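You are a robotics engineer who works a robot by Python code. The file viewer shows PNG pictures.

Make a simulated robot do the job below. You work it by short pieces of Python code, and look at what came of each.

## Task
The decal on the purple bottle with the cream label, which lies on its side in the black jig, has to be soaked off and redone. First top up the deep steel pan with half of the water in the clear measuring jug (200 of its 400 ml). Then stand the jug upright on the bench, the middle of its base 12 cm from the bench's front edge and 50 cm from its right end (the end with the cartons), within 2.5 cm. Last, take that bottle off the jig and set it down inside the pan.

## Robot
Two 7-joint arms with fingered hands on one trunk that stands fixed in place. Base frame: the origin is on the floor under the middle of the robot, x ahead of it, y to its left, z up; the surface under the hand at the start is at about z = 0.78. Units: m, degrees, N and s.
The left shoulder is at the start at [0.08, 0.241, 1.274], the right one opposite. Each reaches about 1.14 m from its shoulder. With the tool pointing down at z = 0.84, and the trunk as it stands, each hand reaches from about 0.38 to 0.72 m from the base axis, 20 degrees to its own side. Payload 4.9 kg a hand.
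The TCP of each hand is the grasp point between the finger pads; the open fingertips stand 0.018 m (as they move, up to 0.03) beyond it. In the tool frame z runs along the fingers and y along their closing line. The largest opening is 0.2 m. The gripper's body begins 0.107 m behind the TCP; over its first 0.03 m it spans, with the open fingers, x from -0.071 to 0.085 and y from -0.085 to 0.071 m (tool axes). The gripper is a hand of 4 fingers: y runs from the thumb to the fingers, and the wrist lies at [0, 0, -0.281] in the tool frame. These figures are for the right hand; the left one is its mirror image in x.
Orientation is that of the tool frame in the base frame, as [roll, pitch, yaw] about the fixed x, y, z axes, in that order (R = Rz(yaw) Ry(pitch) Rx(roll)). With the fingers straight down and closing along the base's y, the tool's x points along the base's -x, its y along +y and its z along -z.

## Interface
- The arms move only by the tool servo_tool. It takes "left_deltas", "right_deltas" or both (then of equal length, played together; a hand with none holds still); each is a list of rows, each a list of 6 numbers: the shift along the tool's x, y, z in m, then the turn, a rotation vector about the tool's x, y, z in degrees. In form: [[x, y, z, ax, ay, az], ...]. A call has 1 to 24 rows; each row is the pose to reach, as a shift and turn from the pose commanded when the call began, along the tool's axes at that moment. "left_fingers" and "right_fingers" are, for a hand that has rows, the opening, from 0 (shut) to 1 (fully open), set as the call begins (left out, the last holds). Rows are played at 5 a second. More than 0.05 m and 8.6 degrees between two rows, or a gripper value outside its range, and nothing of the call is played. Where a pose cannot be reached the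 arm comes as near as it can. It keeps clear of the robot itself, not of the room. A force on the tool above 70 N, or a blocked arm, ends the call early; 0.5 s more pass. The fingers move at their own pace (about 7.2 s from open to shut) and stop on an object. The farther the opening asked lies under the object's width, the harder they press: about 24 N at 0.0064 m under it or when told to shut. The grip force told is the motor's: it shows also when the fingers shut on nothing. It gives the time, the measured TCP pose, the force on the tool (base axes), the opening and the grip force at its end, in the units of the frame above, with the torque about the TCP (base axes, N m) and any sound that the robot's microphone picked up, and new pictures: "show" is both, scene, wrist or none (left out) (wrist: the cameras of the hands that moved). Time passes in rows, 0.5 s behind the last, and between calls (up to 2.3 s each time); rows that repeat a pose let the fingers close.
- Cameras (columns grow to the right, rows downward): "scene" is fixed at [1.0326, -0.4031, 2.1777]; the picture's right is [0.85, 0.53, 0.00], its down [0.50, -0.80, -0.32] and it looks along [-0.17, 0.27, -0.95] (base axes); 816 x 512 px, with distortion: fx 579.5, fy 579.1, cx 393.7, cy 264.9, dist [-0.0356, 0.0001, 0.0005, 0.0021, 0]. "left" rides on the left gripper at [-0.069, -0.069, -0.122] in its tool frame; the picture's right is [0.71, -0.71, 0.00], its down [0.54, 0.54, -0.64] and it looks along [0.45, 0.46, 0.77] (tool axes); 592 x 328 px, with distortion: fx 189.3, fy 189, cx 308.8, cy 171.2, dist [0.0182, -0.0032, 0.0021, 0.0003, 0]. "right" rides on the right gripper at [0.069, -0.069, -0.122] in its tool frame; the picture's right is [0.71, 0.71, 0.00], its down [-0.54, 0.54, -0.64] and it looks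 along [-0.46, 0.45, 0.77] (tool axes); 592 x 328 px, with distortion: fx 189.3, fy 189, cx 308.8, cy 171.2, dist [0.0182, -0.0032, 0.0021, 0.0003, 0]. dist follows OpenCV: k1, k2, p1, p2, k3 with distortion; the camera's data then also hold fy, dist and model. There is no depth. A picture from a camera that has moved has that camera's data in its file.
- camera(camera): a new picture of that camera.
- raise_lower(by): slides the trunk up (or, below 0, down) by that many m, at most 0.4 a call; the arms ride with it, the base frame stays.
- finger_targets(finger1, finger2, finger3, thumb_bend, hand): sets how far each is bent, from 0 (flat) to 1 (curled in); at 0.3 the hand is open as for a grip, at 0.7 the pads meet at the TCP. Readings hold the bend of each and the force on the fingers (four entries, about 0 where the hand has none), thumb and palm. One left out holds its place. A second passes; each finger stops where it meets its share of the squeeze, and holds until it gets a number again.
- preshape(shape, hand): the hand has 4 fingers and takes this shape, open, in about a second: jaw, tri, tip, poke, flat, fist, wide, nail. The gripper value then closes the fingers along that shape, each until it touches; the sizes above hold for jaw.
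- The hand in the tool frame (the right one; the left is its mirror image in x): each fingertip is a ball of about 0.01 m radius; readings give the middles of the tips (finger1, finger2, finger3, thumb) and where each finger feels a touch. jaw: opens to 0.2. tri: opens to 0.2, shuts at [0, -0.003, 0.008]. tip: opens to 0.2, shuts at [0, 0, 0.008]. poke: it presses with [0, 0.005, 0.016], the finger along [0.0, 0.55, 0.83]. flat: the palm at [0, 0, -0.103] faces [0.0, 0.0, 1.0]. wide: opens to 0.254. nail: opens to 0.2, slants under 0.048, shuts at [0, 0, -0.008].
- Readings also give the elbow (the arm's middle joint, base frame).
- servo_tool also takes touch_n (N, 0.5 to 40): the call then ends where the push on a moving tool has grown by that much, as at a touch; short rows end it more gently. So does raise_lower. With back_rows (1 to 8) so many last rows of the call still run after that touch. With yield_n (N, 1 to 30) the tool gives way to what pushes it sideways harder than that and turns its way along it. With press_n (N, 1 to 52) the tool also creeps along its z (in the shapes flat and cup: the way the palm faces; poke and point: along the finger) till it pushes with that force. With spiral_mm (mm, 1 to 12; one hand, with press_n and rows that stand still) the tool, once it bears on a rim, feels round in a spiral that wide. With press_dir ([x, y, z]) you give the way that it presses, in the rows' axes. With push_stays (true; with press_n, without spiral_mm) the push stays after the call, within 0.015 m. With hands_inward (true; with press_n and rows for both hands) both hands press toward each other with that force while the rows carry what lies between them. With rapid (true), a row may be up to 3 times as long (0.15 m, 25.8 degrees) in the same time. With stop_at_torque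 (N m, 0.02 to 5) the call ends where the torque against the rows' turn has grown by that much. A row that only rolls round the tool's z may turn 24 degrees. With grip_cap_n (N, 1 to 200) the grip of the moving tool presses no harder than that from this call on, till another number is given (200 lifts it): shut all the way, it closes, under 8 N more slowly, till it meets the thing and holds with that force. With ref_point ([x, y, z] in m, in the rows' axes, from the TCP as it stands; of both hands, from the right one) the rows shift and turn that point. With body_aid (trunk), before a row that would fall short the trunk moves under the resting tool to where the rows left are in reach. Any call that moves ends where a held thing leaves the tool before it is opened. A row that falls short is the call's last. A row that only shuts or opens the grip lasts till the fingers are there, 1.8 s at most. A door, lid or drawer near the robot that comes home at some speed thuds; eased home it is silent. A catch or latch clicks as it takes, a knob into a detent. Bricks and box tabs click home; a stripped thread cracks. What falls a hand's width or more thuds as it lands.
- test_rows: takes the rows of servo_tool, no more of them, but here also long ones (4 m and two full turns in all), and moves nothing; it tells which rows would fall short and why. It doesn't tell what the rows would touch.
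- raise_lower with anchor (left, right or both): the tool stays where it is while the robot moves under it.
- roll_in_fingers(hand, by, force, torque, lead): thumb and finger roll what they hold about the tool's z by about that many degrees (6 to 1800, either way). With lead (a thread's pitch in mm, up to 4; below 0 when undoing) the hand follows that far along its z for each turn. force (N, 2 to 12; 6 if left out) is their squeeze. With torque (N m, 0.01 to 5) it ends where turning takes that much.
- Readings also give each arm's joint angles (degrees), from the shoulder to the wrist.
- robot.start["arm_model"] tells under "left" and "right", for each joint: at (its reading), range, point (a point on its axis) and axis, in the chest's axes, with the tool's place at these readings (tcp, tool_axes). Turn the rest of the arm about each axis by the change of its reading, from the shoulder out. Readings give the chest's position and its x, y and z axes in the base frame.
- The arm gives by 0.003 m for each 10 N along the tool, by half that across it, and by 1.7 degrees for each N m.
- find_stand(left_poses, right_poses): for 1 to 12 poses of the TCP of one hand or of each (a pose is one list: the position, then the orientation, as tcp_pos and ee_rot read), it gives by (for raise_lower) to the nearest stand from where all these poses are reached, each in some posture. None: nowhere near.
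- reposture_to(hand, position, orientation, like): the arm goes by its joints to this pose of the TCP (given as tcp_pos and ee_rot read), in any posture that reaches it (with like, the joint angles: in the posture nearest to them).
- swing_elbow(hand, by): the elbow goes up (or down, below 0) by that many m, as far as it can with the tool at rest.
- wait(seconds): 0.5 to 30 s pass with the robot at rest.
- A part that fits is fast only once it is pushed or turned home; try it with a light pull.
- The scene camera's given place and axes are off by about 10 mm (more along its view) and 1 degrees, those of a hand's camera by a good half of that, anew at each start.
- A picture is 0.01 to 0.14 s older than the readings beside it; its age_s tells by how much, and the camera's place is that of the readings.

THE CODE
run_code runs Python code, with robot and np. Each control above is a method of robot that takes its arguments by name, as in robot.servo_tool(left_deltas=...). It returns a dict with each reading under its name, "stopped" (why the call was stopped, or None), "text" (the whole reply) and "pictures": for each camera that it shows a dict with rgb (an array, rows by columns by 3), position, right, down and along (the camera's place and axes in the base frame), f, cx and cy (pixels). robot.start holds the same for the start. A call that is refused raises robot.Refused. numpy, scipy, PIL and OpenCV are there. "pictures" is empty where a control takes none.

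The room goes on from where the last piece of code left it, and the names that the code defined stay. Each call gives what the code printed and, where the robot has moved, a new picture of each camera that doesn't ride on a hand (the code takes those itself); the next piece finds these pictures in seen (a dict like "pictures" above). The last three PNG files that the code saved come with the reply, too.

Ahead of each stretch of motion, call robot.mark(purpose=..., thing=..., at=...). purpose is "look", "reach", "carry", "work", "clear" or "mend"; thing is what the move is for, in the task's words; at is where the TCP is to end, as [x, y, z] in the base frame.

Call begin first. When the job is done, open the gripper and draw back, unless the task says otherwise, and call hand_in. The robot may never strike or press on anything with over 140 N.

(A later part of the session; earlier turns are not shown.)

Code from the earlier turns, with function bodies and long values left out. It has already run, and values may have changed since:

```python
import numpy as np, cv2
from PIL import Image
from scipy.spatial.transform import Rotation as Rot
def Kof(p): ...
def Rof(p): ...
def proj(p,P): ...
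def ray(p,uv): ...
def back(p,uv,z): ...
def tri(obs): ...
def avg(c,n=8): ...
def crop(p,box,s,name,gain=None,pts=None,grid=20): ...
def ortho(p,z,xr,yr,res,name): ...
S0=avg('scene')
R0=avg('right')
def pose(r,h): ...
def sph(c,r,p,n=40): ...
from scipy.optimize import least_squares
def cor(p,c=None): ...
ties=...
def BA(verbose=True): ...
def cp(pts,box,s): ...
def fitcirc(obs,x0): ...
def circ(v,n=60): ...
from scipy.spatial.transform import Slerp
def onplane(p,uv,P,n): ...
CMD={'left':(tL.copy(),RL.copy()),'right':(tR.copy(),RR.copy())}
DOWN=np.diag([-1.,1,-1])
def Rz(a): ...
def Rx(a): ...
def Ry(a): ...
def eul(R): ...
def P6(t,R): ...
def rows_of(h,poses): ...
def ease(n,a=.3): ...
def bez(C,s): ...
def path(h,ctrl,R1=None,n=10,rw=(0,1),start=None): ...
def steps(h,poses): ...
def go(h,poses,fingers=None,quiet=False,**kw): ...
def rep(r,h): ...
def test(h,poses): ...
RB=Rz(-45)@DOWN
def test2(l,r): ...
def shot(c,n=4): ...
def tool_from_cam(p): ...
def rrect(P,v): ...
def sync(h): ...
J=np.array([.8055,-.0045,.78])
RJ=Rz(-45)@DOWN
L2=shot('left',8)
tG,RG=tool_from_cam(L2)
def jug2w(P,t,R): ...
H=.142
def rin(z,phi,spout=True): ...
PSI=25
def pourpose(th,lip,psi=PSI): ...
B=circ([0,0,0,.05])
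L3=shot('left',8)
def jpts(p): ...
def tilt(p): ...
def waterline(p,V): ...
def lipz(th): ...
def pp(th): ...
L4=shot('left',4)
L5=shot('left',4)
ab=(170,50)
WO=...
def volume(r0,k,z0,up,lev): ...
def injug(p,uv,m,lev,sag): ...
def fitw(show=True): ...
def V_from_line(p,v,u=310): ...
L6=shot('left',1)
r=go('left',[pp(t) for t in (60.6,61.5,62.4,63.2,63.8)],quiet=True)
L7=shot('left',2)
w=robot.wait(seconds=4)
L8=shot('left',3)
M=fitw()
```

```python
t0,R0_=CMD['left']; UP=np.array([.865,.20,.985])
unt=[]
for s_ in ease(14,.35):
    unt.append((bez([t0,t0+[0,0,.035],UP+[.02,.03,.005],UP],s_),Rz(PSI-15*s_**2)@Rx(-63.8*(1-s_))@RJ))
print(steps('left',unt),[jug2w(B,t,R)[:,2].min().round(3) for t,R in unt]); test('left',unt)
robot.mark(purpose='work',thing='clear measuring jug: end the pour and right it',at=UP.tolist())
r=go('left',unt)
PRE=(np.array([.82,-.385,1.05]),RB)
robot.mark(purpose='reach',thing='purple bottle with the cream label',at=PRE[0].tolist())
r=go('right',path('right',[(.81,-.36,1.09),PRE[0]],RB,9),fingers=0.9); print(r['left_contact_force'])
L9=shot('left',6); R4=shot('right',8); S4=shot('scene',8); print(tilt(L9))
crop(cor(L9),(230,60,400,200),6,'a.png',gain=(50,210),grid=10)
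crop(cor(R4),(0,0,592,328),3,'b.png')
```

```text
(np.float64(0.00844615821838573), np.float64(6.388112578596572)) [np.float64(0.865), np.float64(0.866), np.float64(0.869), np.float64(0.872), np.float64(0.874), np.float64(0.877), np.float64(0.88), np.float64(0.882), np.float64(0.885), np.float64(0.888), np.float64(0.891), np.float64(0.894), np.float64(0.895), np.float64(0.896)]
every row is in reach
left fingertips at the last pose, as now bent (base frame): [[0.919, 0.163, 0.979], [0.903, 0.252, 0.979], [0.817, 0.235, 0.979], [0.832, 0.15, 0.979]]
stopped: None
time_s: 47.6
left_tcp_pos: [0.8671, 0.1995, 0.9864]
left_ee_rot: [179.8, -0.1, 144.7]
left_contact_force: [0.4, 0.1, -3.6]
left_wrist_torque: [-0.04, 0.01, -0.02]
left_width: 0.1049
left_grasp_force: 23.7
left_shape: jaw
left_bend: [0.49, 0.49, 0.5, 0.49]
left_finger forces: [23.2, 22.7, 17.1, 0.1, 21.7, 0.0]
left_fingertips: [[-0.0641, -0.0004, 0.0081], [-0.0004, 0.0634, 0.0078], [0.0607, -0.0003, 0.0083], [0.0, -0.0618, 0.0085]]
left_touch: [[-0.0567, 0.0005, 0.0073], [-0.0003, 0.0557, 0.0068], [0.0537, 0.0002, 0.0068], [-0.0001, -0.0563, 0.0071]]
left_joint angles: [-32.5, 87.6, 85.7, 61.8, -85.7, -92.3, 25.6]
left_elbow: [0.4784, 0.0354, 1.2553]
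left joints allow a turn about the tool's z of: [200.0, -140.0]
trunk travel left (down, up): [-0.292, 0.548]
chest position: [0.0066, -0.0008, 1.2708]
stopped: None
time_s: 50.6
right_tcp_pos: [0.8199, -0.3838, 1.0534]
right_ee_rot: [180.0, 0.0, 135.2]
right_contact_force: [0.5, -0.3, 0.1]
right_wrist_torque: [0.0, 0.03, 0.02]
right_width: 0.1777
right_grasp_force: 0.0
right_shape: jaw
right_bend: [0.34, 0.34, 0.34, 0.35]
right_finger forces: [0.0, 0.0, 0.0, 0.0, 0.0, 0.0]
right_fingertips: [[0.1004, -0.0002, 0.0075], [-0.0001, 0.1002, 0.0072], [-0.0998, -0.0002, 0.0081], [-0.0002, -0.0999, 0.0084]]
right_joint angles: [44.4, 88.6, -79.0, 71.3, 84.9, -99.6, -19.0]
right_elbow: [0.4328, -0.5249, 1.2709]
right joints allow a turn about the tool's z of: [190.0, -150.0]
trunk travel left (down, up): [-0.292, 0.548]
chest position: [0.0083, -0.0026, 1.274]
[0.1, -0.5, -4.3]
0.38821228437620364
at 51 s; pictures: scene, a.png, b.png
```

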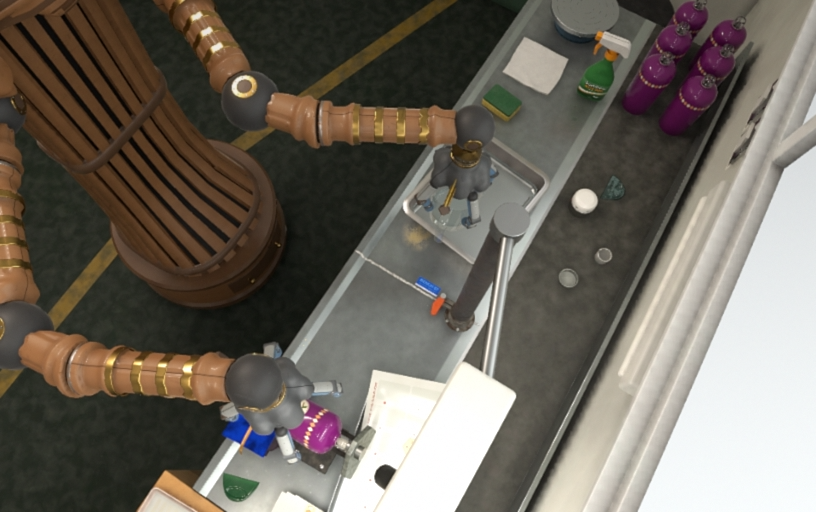

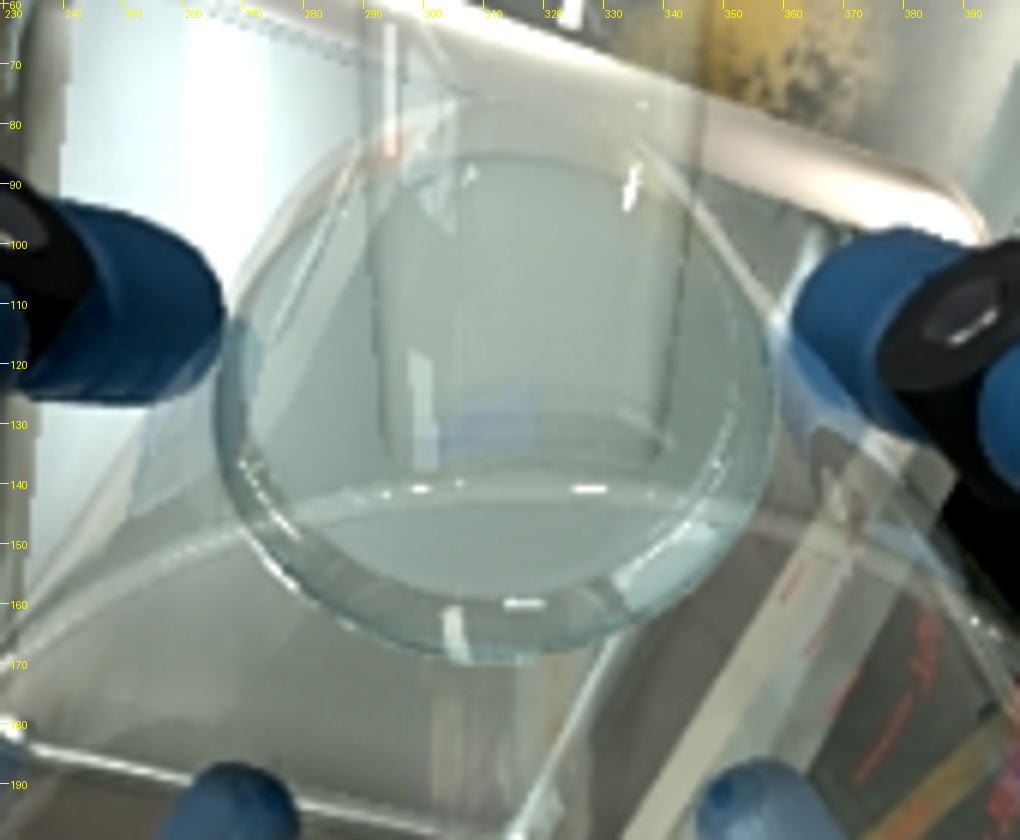

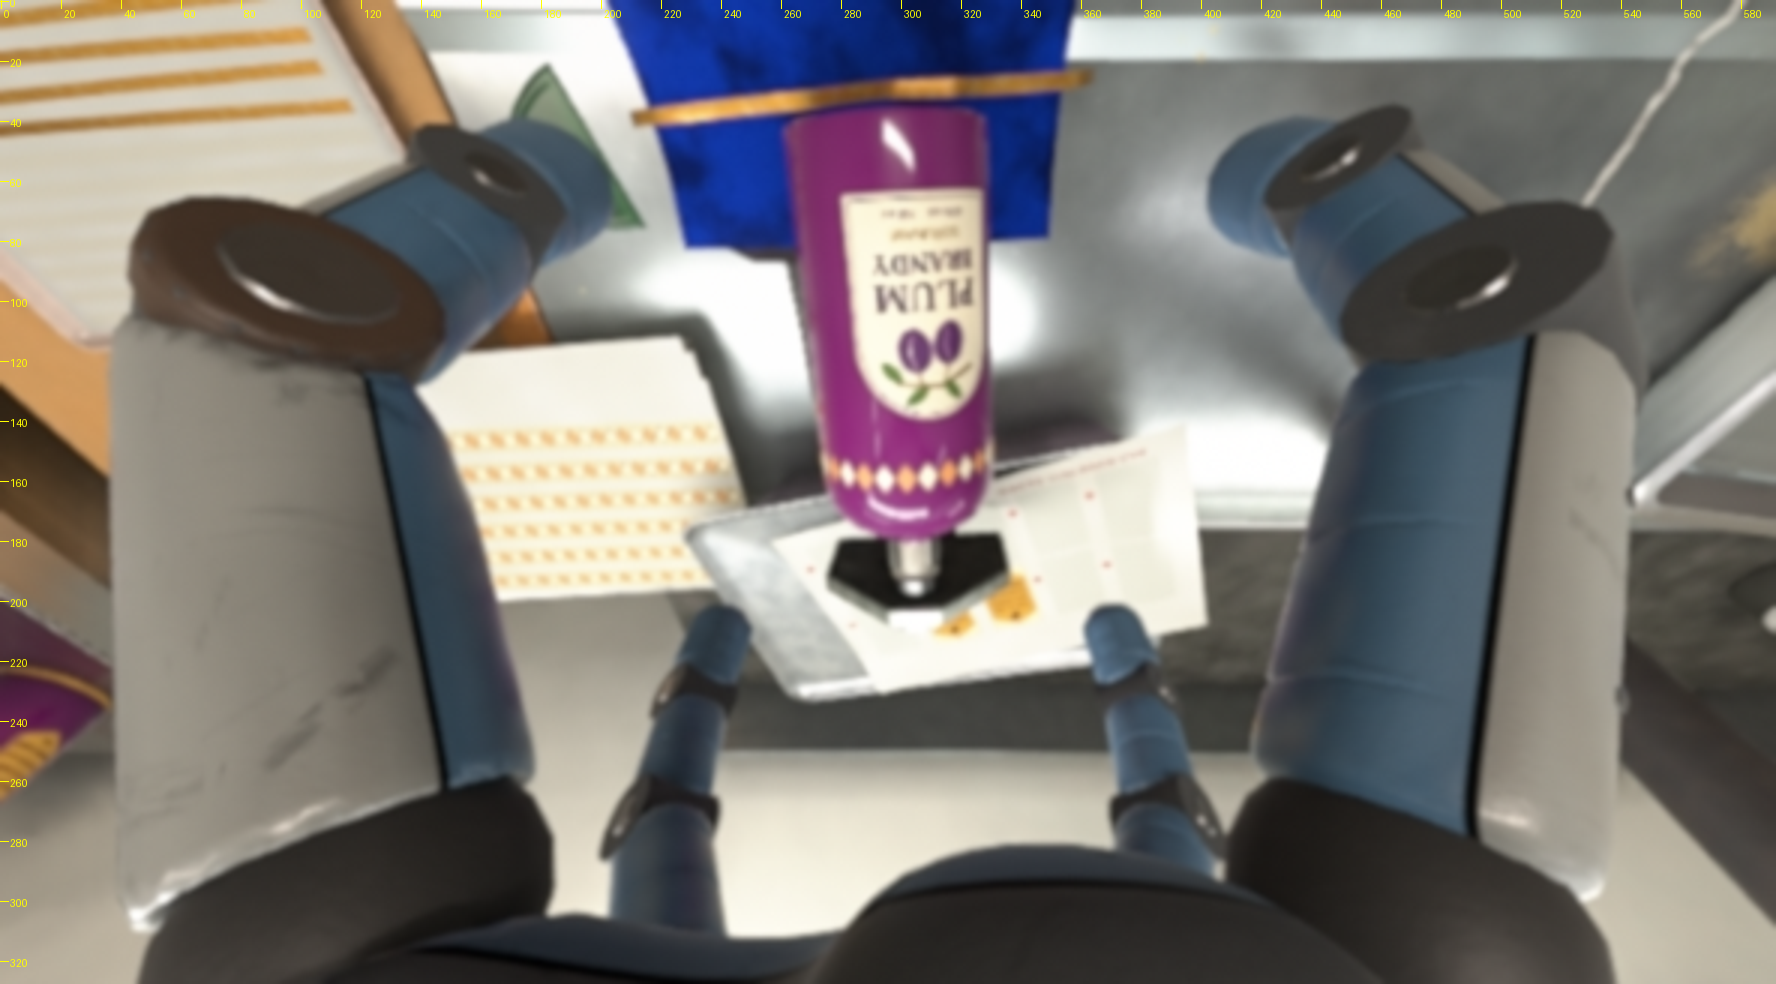

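```python
uv=cp([(490,152),(216,410),(775,395),(490,662),(350,625),(280,570),(640,620),(720,555),(380,175),(600,172),(250,295)],(230,60),6)
def upl(p,uv):
    def f(v):
        P,up=injug(p,uv,M,v[0],False); return np.r_[(np.hypot(P[:,0]-v[1],P[:,1]-v[2])-M[0]-M[1]*(P[:,2]-M[2]))/.0005,v[1]/.002,v[2]/.0007]
    s=least_squares(f,[.026,0,0],x_scale=.001); return s.x,volume(M[0],M[1],M[2],np.array([0,0,1.]),s.x[0])
print(upl(L9,uv),upl(L2,WO['L2'][1]))
ties['padc'].append((R4,(349,78.3))); ties['paper'].append((R4,(394.7,140.7))); ties['plum1'].append((R4,(315.7,113.7))); ties['plum2'].append((R4,(304.5,116.3))); ties['dot'].append((R4,(362.8,164.5))); ties['brush'].append((R4,(364.3,25.3)))
ties['sqA']=[(S0,(222.7,472)),(R4,(181.7,20.5))]; ties['sqB']=[(S0,(259,482)),(R4,(214.7,75.3))]
ties['padd']=[(S0,(263.3,457)),(R4,(228,82))]; ties['brushB']=[(S0,(240,453.7)),(R4,(210.3,39))]; ties['labelB']=[(S0,(265.2,406.4)),(R4,(279.7,63.7))]
PT=BA()
a=ortho(cor(S4),.78,(.6,1.1),(-.8,.1),.001,'o.png'); b=ortho(cor(R4),.78,(.6,1.1),(-.8,.1),.001,'o.png')
im=Image.new('RGB',(a.width,a.height*2)); im.paste(a,(0,0)); im.paste(b,(0,a.height)); im.save('o.png')
print('bench corner/end',back(cor(S0),[(192,487.3),(205.5,496.7),(225,511)],.78))
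crop(cor(R4),(255,140,355,220),12,'a.png',grid=10)
crop(cor(S4),(315,410,405,490),12,'b.png',grid=10)
```

```text
(array([0.0271, 0.0011, 0.0003]), np.float64(212.41496639955724)) (array([ 0.0494, -0.0001,  0.0002]), np.float64(396.7582017591715))
scene [ 0.0065 -0.0072  0.0072] [-0.7367 -1.5841  0.0471]
left [-0.0036 -0.0037 -0.0034] [ 0.1257 -0.0069 -0.0723]
right [0.0026 0.0018 0.0016] [ 0.4806 -0.3359 -0.0077]
[(-0.6, 0.2), (0.5, 0.9), (0.6, -0.3), (-0.2, 0.6), (-0.9, -0.4), (-0.1, -0.7), (-3.3, -2.0), (-2.6, -1.9), (0.9, 0.3), (3.4, 1.2), (0.0, -1.1), (-0.3, -1.4), (-1.8, 0.1), (-0.5, 0.2), (-0.2, -0.3), (0.7, -0.3), (-0.1, 0.4)]
padc [ 0.8026 -0.3189  0.8686] [(-0.2, -0.2), (0.2, 0.5), (-0.6, -0.1)]
paper [ 0.9098 -0.2176  0.8687] [(-0.2, 0.1), (0.5, 0.6), (-0.5, -0.1)]
weld [0.7009 0.0283 0.7835] [(-0.0, 0.2), (0.3, 0.0), (-0.1, -0.0)]
brush [ 0.7414 -0.3027  0.8444] [(-0.6, 0.2), (0.6, 0.6), (-0.4, 0.0)]
label [ 0.772  -0.3584  0.9267] [(0.2, -0.2), (-0.1, -0.1)]
plum1 [ 0.8211 -0.37    0.9544] [(-0.0, 0.1), (0.1, -0.1), (0.1, 0.2)]
plum2 [ 0.8226 -0.3837  0.959 ] [(-0.1, 0.0), (0.2, -0.1), (-0.1, 0.3)]
dot [ 0.97   -0.265   0.8654] [(-0.1, -0.1), (0.4, 0.3), (-0.6, 0.1)]
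bolt1 [ 0.9928 -0.0085  0.7873] [(0.0, 0.1), (0.1, 0.0)]
bolt2 [ 1.0259 -0.0143  0.7907] [(-0.0, -0.0), (-0.0, -0.0)]
piv [0.954  0.0363 0.8052] [(-0.1, 0.5), (0.5, -0.2), (-0.1, 0.2)]
stain [0.8124 0.1396 0.7842] [(-0.0, 0.0), (0.4, 0.0), (-0.2, -0.1)]
sp1 [0.849  0.578  0.8153] [(-0.0, 0.1), (-0.1, 0.1)]
sp2 [0.8604 0.6376 0.8136] [(0.0, 0.1), (-0.0, 0.1)]
sp3 [0.7724 0.6538 0.8163] [(0.0, 0.0), (0.0, 0.1)]
cloth [0.7616 0.7205 0.7923] [(0.3, 0.2), (0.2, 0.3)]
sq [1.1771 0.5939 0.7772] [(0.1, -0.3), (0.1, -0.2)]
trig [0.9688 0.7883 0.9386] [(-0.1, -0.2), (-0.1, -0.2)]
sqA [ 0.7413 -0.5804  0.786 ] [(1.1, 0.0), (-0.3, -0.3)]
sqB [ 0.8214 -0.5551  0.783 ] [(0.5, -0.1), (-0.3, -0.1)]
padd [ 0.8107 -0.5008  0.8648] [(-0.4, 0.1), (0.3, 0.1)]
brushB [ 0.76   -0.5231  0.8344] [(0.7, -0.1), (-0.3, -0.2)]
labelB [ 0.7697 -0.4101  0.9439] [(-0.1, 0.1), (0.1, 0.0)]
bench corner/end [[ 0.6989 -0.6456  0.78  ]
 [ 0.7367 -0.6453  0.78  ]
 [ 0.7916 -0.6461  0.78  ]]
at 51 s; pictures: o.png, a.png, b.png
```

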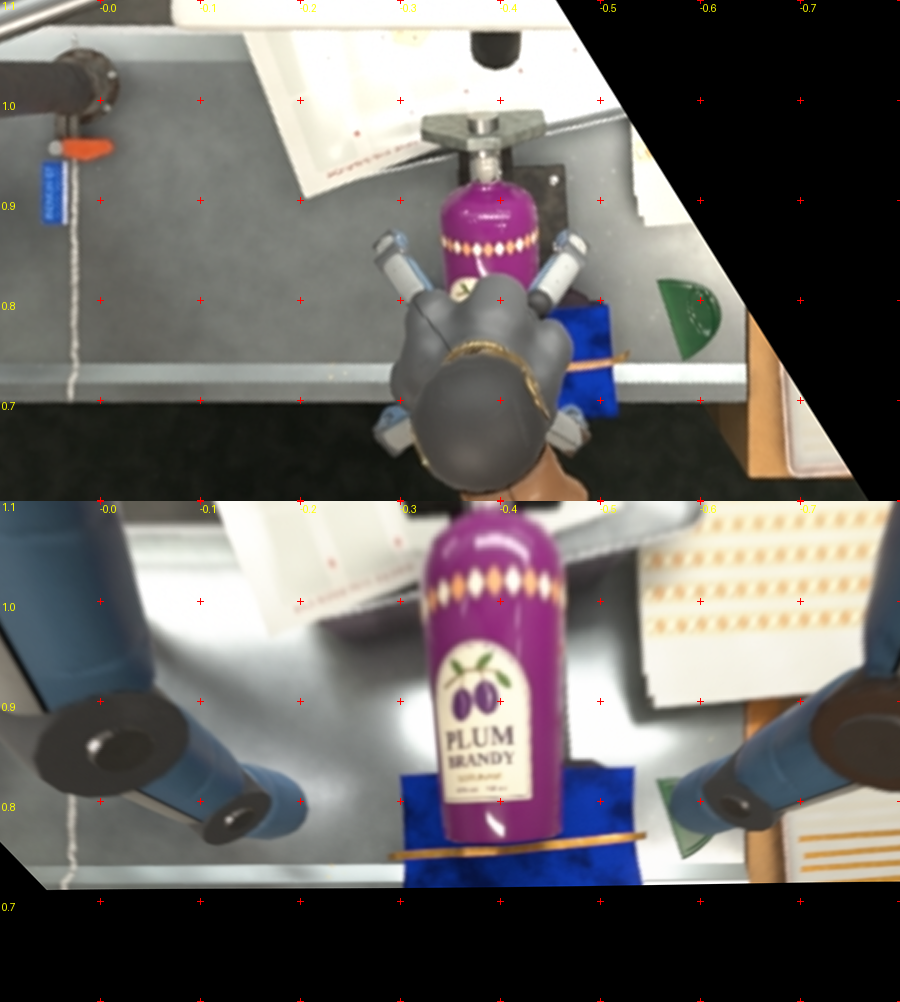

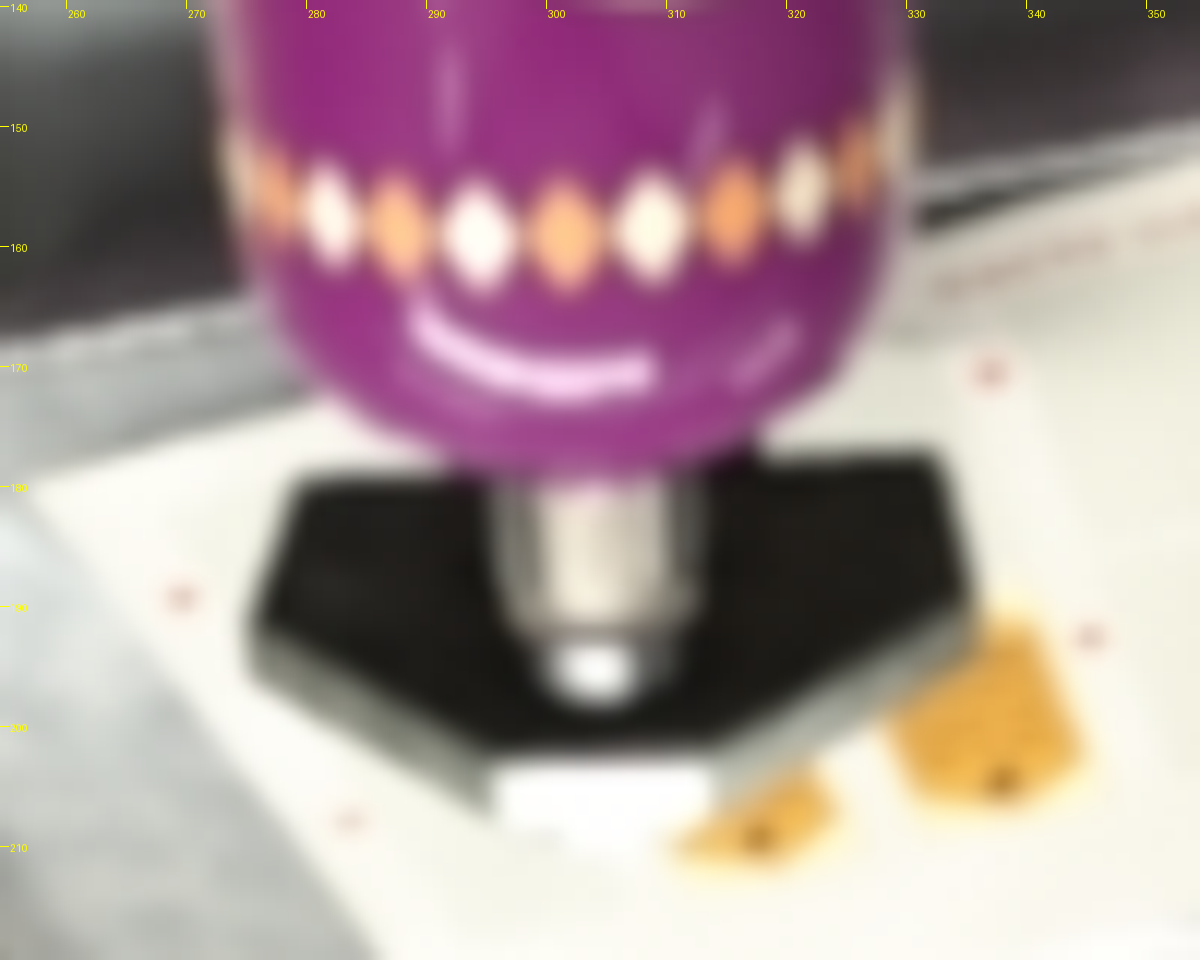

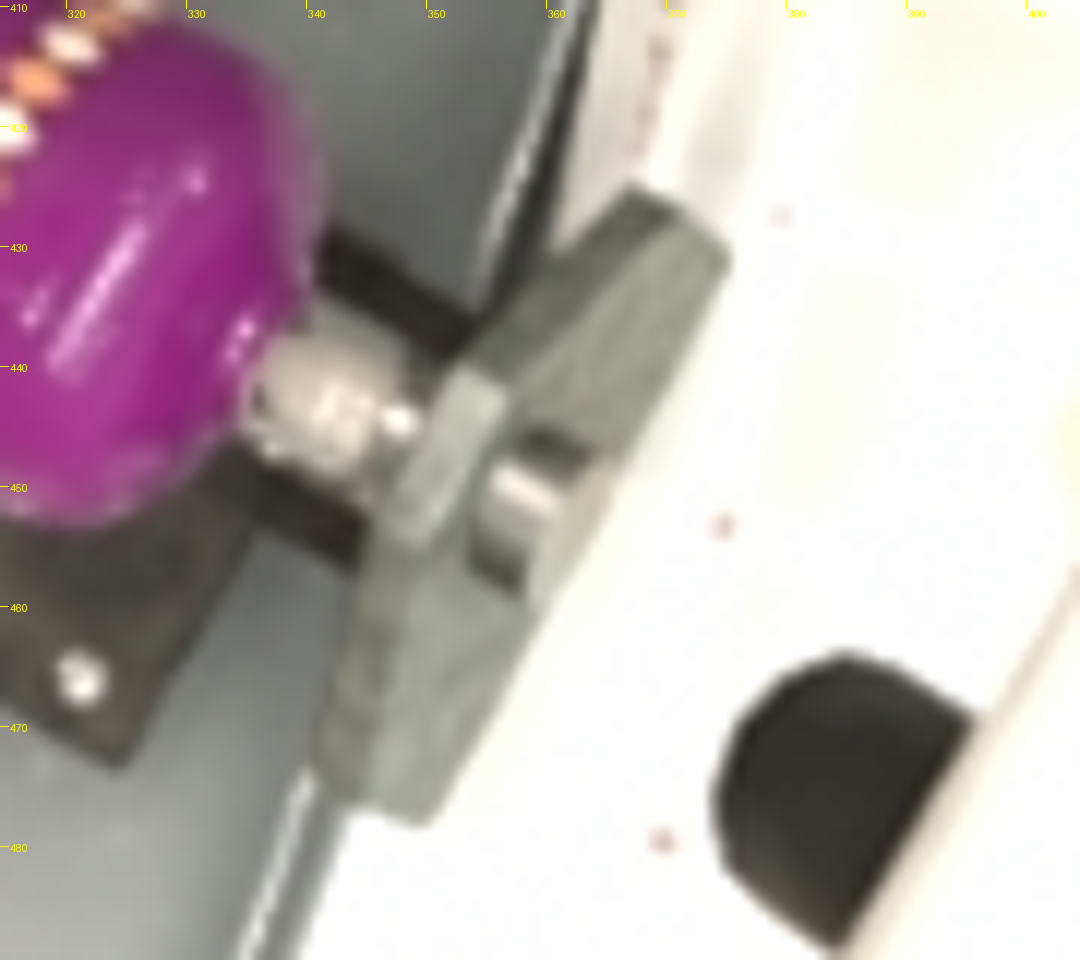

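```python
L10=shot('left',16)
M=fitw()
def lvl(V):
    return least_squares(lambda z: volume(M[0],M[1],M[2],np.array([0,0,1.]),z[0])-V,[.03],x_scale=.001).x[0]
def ring(p,V,a0=0,a1=360,n=50):
    z=lvl(V); rr=M[0]+M[1]*(z-M[2]); t=np.radians(np.linspace(a0,a1,n))
    return jug2w(np.c_[M[3]+rr*np.cos(t),M[4]+rr*np.sin(t),0*t+z],*tool_from_cam(p))
bx=(250,70,420,225)
crop(cor(L10),bx,8,'a.png',gain=(70,200),grid=10,pts=[(ring(L10,200),'magenta')]+[(ring(L10,V,170,190,3),'yellow') for V in range(100,1100,100)])
crop(cor(L2),bx,8,'b.png',gain=(90,180),grid=10,pts=[(ring(L2,400),'magenta')]+[(ring(L2,V,170,190,3),'yellow') for V in range(100,1100,100)])
for p,nm in((L2,'L2'),(L10,'L10')):
    g=p['rgb'].astype(float); col=g[:,309:316].mean(1)
    for a,b in (((88,97),(178,188)) if nm=='L2' else ((80,90),(165,175))):
        print(nm,[(v,col[v].mean().round().item(),(col[v,2]-col[v,0]).round().item()) for v in range(a,b)])
for V in (180,200,220,380,400,420):
    p=L10 if V<300 else L2; q=proj(cor(p),ring(p,V,n=361)); print(V,q.min(0),q.max(0))
```

```text
[ 0.0492  0.0531 -0.0001  0.0007  0.0015 -0.5067  0.0013 -0.0005  0.0497  0.0343  0.0139  0.0034] 0.7803817569125245 {'L2': np.float64(399.159007286781), 'L3': np.float64(397.6604033437341), 'L4': np.float64(297.7371538164684), 'L7': np.float64(216.6769715414423)}
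L2 [(88, 151.0, -2.0), (89, 151.0, -1.0), (90, 151.0, -1.0), (91, 149.0, -1.0), (92, 140.0, 0.0), (93, 137.0, 1.0), (94, 138.0, 1.0), (95, 139.0, 1.0), (96, 140.0, 0.0)]
L2 [(178, 130.0, 4.0), (179, 128.0, 5.0), (180, 128.0, 6.0), (181, 131.0, 7.0), (182, 119.0, 7.0), (183, 101.0, 5.0), (184, 103.0, 2.0), (185, 101.0, 0.0), (186, 101.0, -1.0), (187, 101.0, -2.0)]
L10 [(80, 161.0, -2.0), (81, 162.0, -2.0), (82, 162.0, -2.0), (83, 162.0, -1.0), (84, 162.0, -0.0), (85, 155.0, 1.0), (86, 151.0, 3.0), (87, 156.0, 4.0), (88, 160.0, 4.0), (89, 161.0, 4.0)]
L10 [(165, 132.0, 3.0), (166, 130.0, 5.0), (167, 134.0, 8.0), (168, 138.0, 10.0), (169, 137.0, 9.0), (170, 141.0, 4.0), (171, 129.0, 0.0), (172, 128.0, -2.0), (173, 129.0, -2.0), (174, 129.0, -2.0)]
180 [267.3217  83.8188] [359.2056 166.9146]
200 [266.8028  84.4747] [359.7951 168.2329]
220 [266.2758  85.1419] [360.3927 169.5643]
380 [261.7793  90.9299] [365.497  180.7123]
400 [261.1794  91.7152] [366.1795 182.1719]
420 [260.569   92.5157] [366.8725 183.6472]
at 51 s; pictures: a.png, b.png
```

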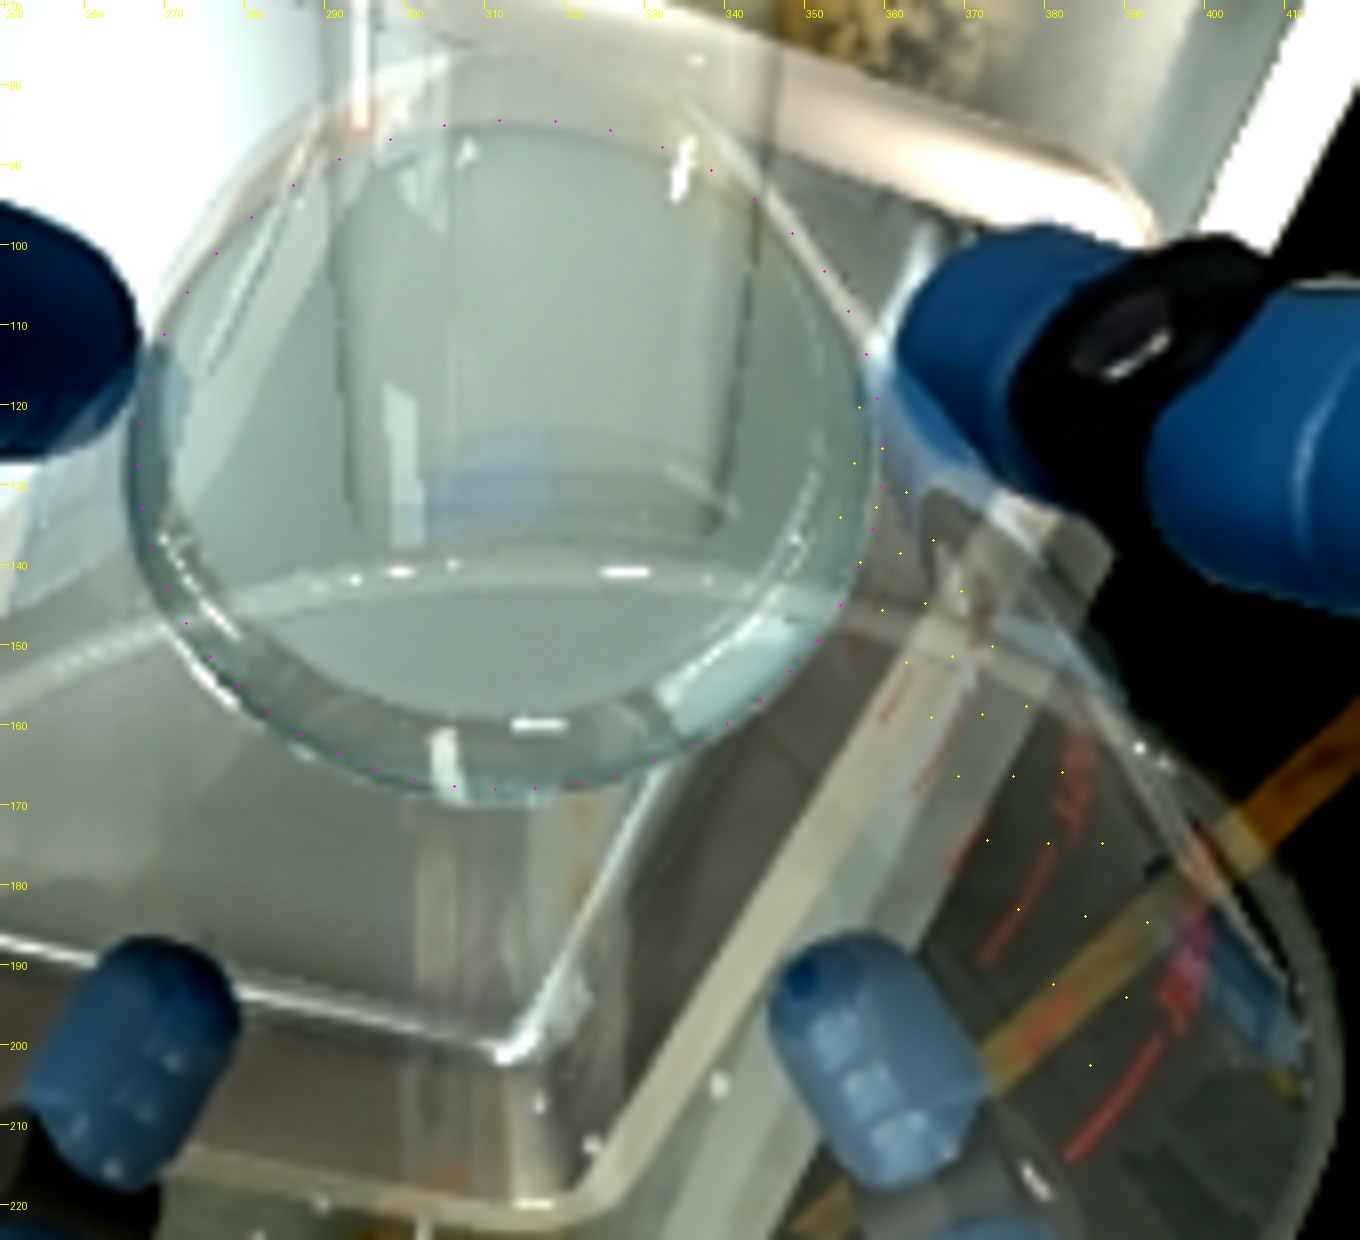

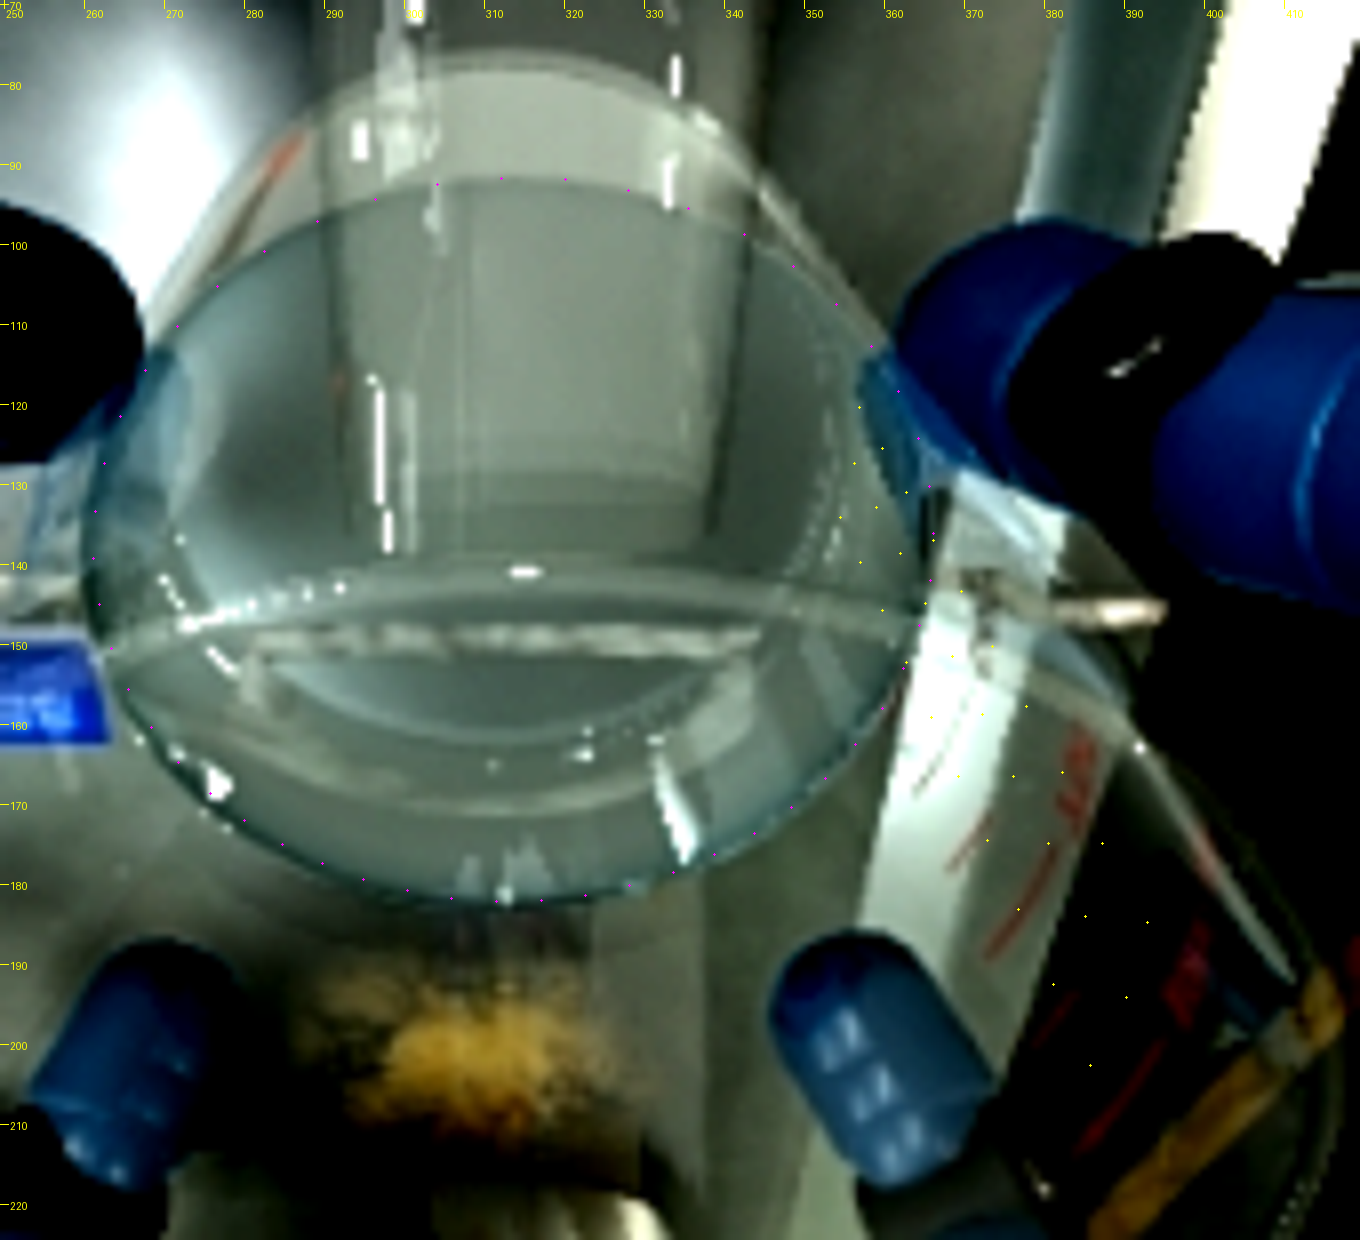

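```python
sync('left')
T=np.array([.819,-.147,.8687])
cr=path('left',[(.835,.02,.99),(T[0],T[1],.98),(T[0],T[1],.880)],RJ,18,rw=(0,.8)); print(steps('left',cr))
tx=robot.test_rows(left_deltas=rows_of('left',cr+[(T-[0,0,.006],RJ)]))['text']; print(tx)
if tx.startswith('every'):
    robot.mark(purpose='carry',thing='clear measuring jug',at=T.tolist())
    r=go('left',cr,quiet=True); print(r['stopped'],r['left_tcp_pos'],r['left_ee_rot'],r['left_contact_force'])
    if not r['stopped']:
        r=go('left',[(np.array([T[0],T[1],z]),RJ) for z in np.arange(.877,.8565,-.002)],touch_n=3)
L11=shot('left',4); S5=shot('scene',4); print(tool_from_cam(L11)[0])
crop(cor(L11),(0,0,592,328),2,'a.png',pts=[(circ([T[0],T[1],.78,.05]),'red')])
```

```text
(np.float64(0.03493848489754125), np.float64(0.8831335492905914))
every row is in reach
left fingertips at the last pose, as now bent (base frame): [[0.865, -0.189, 0.856], [0.865, -0.1, 0.856], [0.777, -0.101, 0.855], [0.776, -0.188, 0.855]]
None [0.8218, -0.1433, 0.8811] [180.0, 0.2, 135.1] [0.3, 1.0, -4.2]
stopped: stopped in row 7 (left hand): the force on the tool changed by as much as was asked; the commanded pose now lies on the row's line, as far along as the tool got
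time_s: 57.1
left_tcp_pos: [0.8201, -0.145, 0.8694]
left_ee_rot: [180.0, 0.1, 135.1]
left_contact_force: [0.4, -0.6, -3.5]
left_wrist_torque: [0.0, 0.03, 0.0]
left_width: 0.1049
left_grasp_force: 24.3
left_shape: jaw
left_bend: [0.49, 0.49, 0.5, 0.49]
left_finger forces: [23.2, 22.6, 17.7, 0.0, 21.5, 0.0]
left_fingertips: [[-0.0641, -0.0004, 0.0081], [0.0, 0.0628, 0.0073], [0.0607, -0.0003, 0.0083], [0.0, -0.0618, 0.0085]]
left_touch: [[-0.057, 0.0009, 0.0073], [-0.0013, 0.056, 0.0068], [0.0544, -0.0006, 0.0075], [-0.0013, -0.0553, 0.007]]
left_joint angles: [-47.5, 80.1, 86.6, 41.2, -80.9, -84.3, 51.4]
left_elbow: [0.4088, -0.0569, 1.2008]
left joints allow a turn about the tool's z of: [220.0, -120.0]
trunk travel left (down, up): [-0.292, 0.548]
chest position: [0.0082, -0.0048, 1.2737]
stopped in row 7 (left hand): the force on the tool changed by as much as was asked; the commanded pose now lies on the row's line, as far along as the tool got
[ 0.8181 -0.1457  0.8683]
at 57 s; pictures: scene, a.png
```

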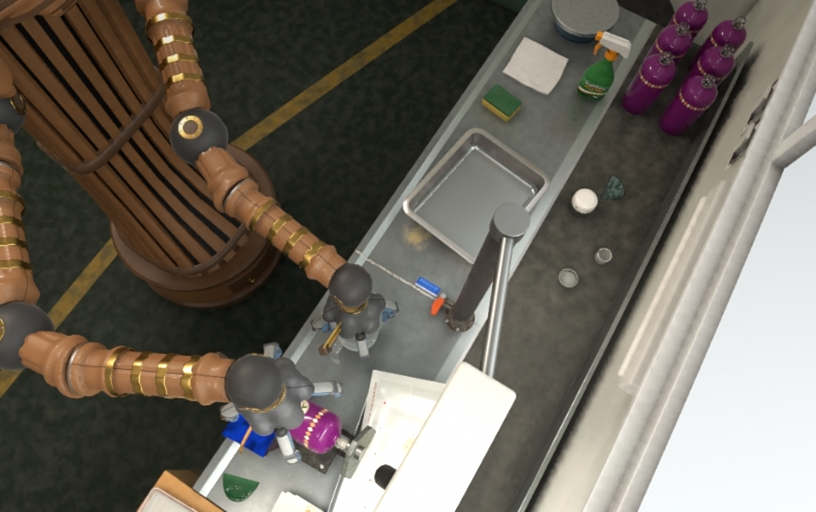

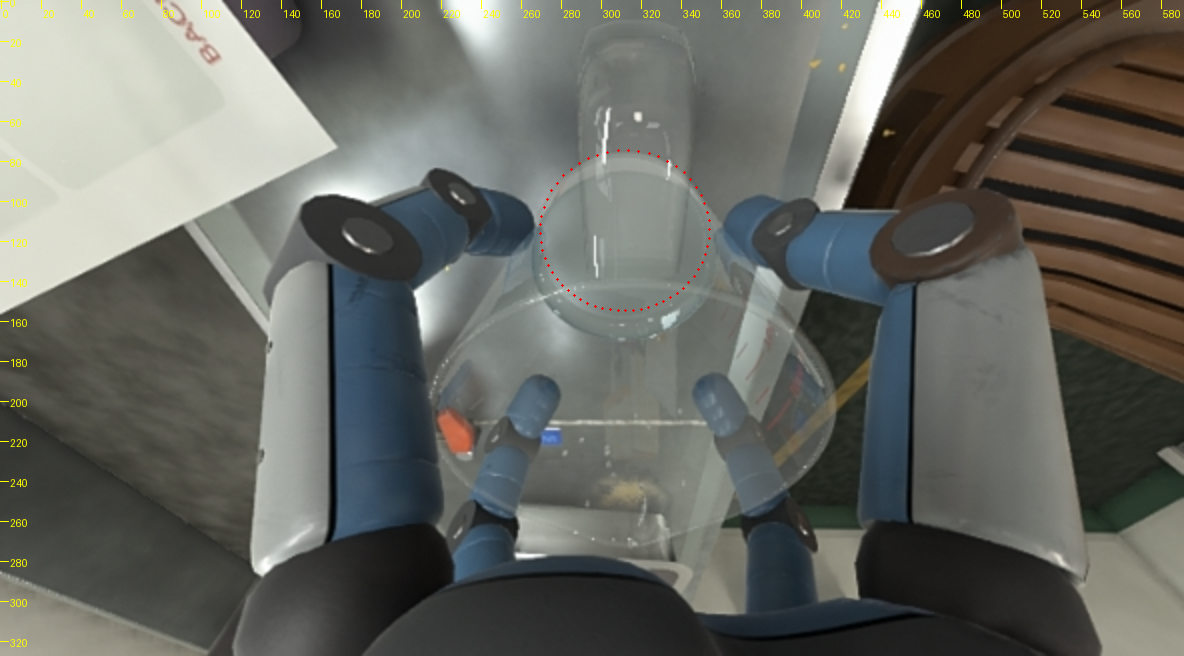

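```python
BO=[(R4,np.array([(261.5,47),(264.3,80),(268.3,115),(273,150),(328.7,47),(329.5,80),(330,115),(330.5,150)])),
(S0,cp([(650,390),(740,450),(870,533),(770,232),(880,287),(990,347)],(130,340),5)),
(R0,cp([(1090,105),(1030,215),(960,330),(900,435),(775,0),(715,130)],(0,0),4))]
def axis(v): 
    a=np.array([1,v[2],v[3]]); return np.array([.82,v[0],v[1]]),a/np.linalg.norm(a)
def fb(v):
    c,a=axis(v); r=[]
    for p,uv in BO:
        q=cor(p); n=np.cross(ray(q,uv),a); n/=np.linalg.norm(n,axis=1)[:,None]; r+=list(np.abs(n@(c-q['position']))-v[4])
    for k in ('label','labelB','plum1','plum2'): r.append(.5*(np.linalg.norm(np.cross(PT[k]-c,a))-v[4]))
    return np.array(r)
s=least_squares(fb,[-.385,.913,0,.1,.043],x_scale=.01); BV=s.x; print(BV,s.fun.std(),np.degrees(np.arctan(BV[2:4])))
c,a=axis(BV)
def along(p,uv,off=0):
    q=cor(p); up=np.array([0,0,1.]); up=up-a*(up@a); up/=np.linalg.norm(up); P=onplane(q,uv,c+off*up,up); return (P-c)@a
print('base (scene, side)',along(S0,cp([(626,355),(728,215)],(130,340),5)),'R4 side',along(R4,[(261.5,43),(328.5,39)]),'R4 bottom',along(R4,[(296,35)],-BV[4]),along(R4,[(296,35)],BV[4]))
print('band',along(S0,cp([(880,525),(985,350)],(130,340),5)),'shoulder end/neck end/plate',along(S4,[(335.5,440),(346.3,446),(349,447.5)]),along(R4,[(296,189),(312.5,189),(299,195)]))
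print('plate top',tri([(cor(S4),(353,440)),(cor(R4),(313.7,202.7))]),tri([(cor(S4),(346.3,452.5)),(cor(R4),(295.5,203))]))
print('plate corner',tri([(cor(S4),(367,425)),(cor(R4),(336,189))]),tri([(cor(S4),(340.5,474)),(cor(R4),(275,191.5))]))
sync('left');sync('right')
for pk in [(.62,.55,1.05),(.62,.62,1.05),(.55,.62,1.05),(.5,.7,1.05)]:
  for tl in (25,30):
    Rp=Rz(82)@Rx(-tl)@RB; x=.85
    print(pk,tl,end=' '); test2([(T+[0,0,.12],RJ)]+[(np.array(pk),Rz(0)@DOWN)]*3,[CMD['right']]*2+[(np.array([x,.27,.95]),Rp),(np.array([x,.27,.825]),Rp)])
```

```text
[-0.3921  0.9159  0.0654  0.3027  0.0421] 0.0012962420209921912 [ 3.7396 16.84  ]
base (scene, side) [-0.0811 -0.073 ] R4 side [-0.0688 -0.0683] R4 bottom [-0.0835] [-0.0654]
band [0.0621 0.0652] shoulder end/neck end/plate [0.1154 0.142  0.1486] [0.1361 0.1374 0.1478]
plate top (array([ 0.9621, -0.37  ,  0.975 ]), [array([ 0.2, -0.3]), array([-0.5,  0. ])]) (array([ 0.9637, -0.3982,  0.9744]), [array([-0.1,  0.2]), array([0.3, 0. ])])
plate corner (array([ 0.9682, -0.3291,  0.9383]), [array([ 0.1, -0.3]), array([-0.4,  0. ])]) (array([ 0.9745, -0.4382,  0.9387]), [array([ 0.2, -0.2]), array([-0.3, -0. ])])
(0.62, 0.55, 1.05) 25 ['every row is in reach']
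(0.62, 0.55, 1.05) 30 ['every row is in reach']
(0.62, 0.62, 1.05) 25 ['every row is in reach']
(0.62, 0.62, 1.05) 30 ['every row is in reach']
(0.55, 0.62, 1.05) 25 ['every row is in reach']
(0.55, 0.62, 1.05) 30 ['every row is in reach']
(0.5, 0.7, 1.05) 25 ['every row is in reach']
(0.5, 0.7, 1.05) 30 ['every row is in reach']
at 57 s; pictures: scene
```

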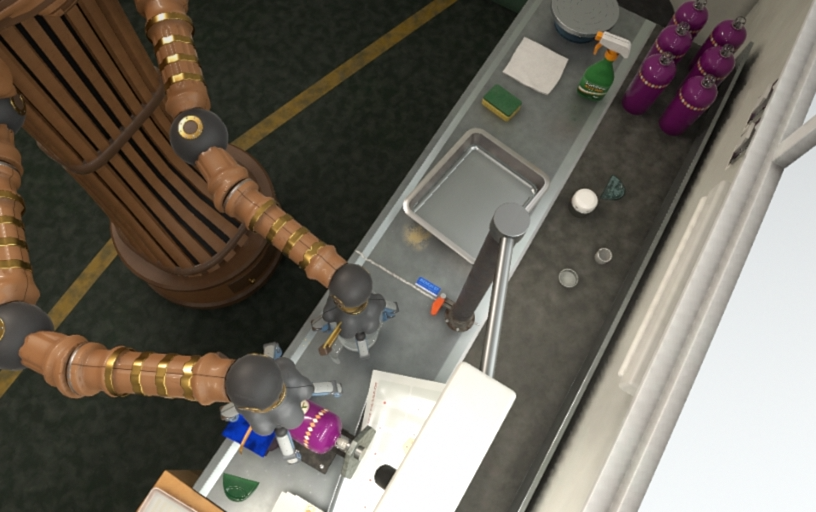

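```python
t0,R0_=CMD['left']; PK=np.array([.62,.58,1.05])
robot.mark(purpose='clear',thing='clear measuring jug',at=PK.tolist())
r=go('left',[(t0-[0,0,.0008],R0_)]*5,fingers=0.74,quiet=True); print(r['stopped'],r['left_width'],r['left_finger forces'],r['left_contact_force'])
t1=CMD['left'][0]
out=path('left',[t1+[0,0,.10],t1+[0,0,.17],t1+[0,0,.19],t1+[-.02,.12,.19],PK+[.05,-.15,0],PK],R0_,24)
print(steps('left',out)); print([(q[0]-t1).round(3).tolist() for q in out[:9]])
test('left',out)
```

```text
None 0.144 [0.0, 0.1, 0.1, 0.0, 0.1, 0.0] [0.2, -0.2, 0.6]
(np.float64(0.08468941385770404), np.float64(8.044820945857489e-15))
[[-0.0, 0.0, 0.004], [-0.0, 0.0, 0.014], [-0.0, 0.0, 0.029], [-0.0, 0.0, 0.049], [-0.0, 0.001, 0.071], [-0.0, 0.002, 0.092], [-0.001, 0.005, 0.113], [-0.002, 0.011, 0.13], [-0.005, 0.022, 0.145]]
every row is in reach
left fingertips at the last pose, as now bent (base frame): [[0.682, 0.524, 1.043], [0.683, 0.641, 1.043], [0.565, 0.641, 1.042], [0.564, 0.523, 1.042]]
at 60 s; pictures: scene
```

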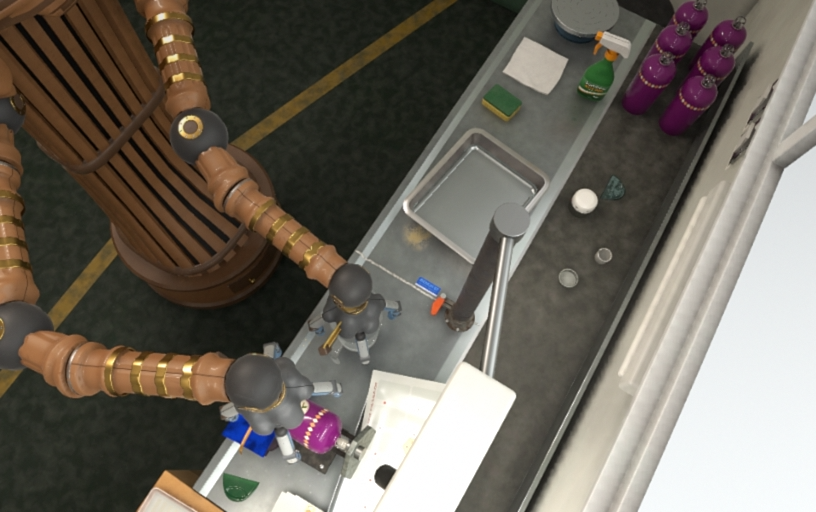

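```python
def path(h,ctrl,R1=None,n=10,rw=(0,1),start=None,a=.3):
    t0,R0_=start or CMD[h]; R1=R0_ if R1 is None else R1
    sl=Slerp([0,1],Rot.from_matrix([R0_,R1])); C=[t0]+list(ctrl)
    u=np.linspace(0,1,300); Q=np.array([bez(C,x) for x in u]); L=np.r_[0,np.cumsum(np.linalg.norm(np.diff(Q,axis=0),axis=1))]; L/=L[-1]
    return [(bez(C,np.interp(s,L,u)),sl(np.clip((s-rw[0])/(rw[1]-rw[0]),0,1)).as_matrix()) for s in ease(n,a)]
out=path('left',[t1+[0,0,.10],t1+[0,0,.15],t1+[0,0,.17],t1+[-.02,.12,.17],PK+[.05,-.15,0],PK],R0_,24,a=.22)
print(steps('left',out)); print([(q[0]-t1).round(3).tolist() for q in out[:7]])
r=go('left',out)
S6=shot('scene',8); R5=shot('right',8)
crop(cor(S6),(300,270,420,390),8,'a.png',gain=(70,190),grid=10,pts=[(circ([T[0],T[1],.78,.05]),'red'),(circ([T[0],T[1],.922,.0585]),'red')])
```

```text
(np.float64(0.04333006701239173), np.float64(8.044820945857489e-15))
[[-0.0, 0.0, 0.007], [-0.0, 0.0, 0.025], [-0.0, 0.0, 0.055], [-0.001, 0.003, 0.092], [-0.004, 0.019, 0.129], [-0.013, 0.057, 0.149], [-0.023, 0.098, 0.158]]
stopped: None
time_s: 65.4
left_tcp_pos: [0.6255, 0.5831, 1.0502]
left_ee_rot: [179.6, 0.2, 134.9]
left_contact_force: [-0.4, 0.5, 0.3]
left_wrist_torque: [-0.02, -0.03, -0.02]
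left_width: 0.1441
left_grasp_force: 0.1
left_shape: jaw
left_bend: [0.41, 0.41, 0.41, 0.41]
left_finger forces: [0.0, 0.0, 0.1, 0.1, 0.0, 0.0]
left_fingertips: [[-0.0833, 0.0003, 0.0081], [-0.0002, 0.0833, 0.0083], [0.0828, -0.0002, 0.0083], [0.0002, -0.0833, 0.0083]]
left_joint angles: [-12.7, 89.6, 82.0, 95.7, -89.8, -97.9, -38.0]
left_elbow: [0.5253, 0.1811, 1.2773]
left joints allow a turn about the tool's z of: [130.0, -200.0]
trunk travel left (down, up): [-0.292, 0.548]
chest position: [0.0069, -0.0016, 1.2728]
at 65 s; pictures: scene, a.png
```

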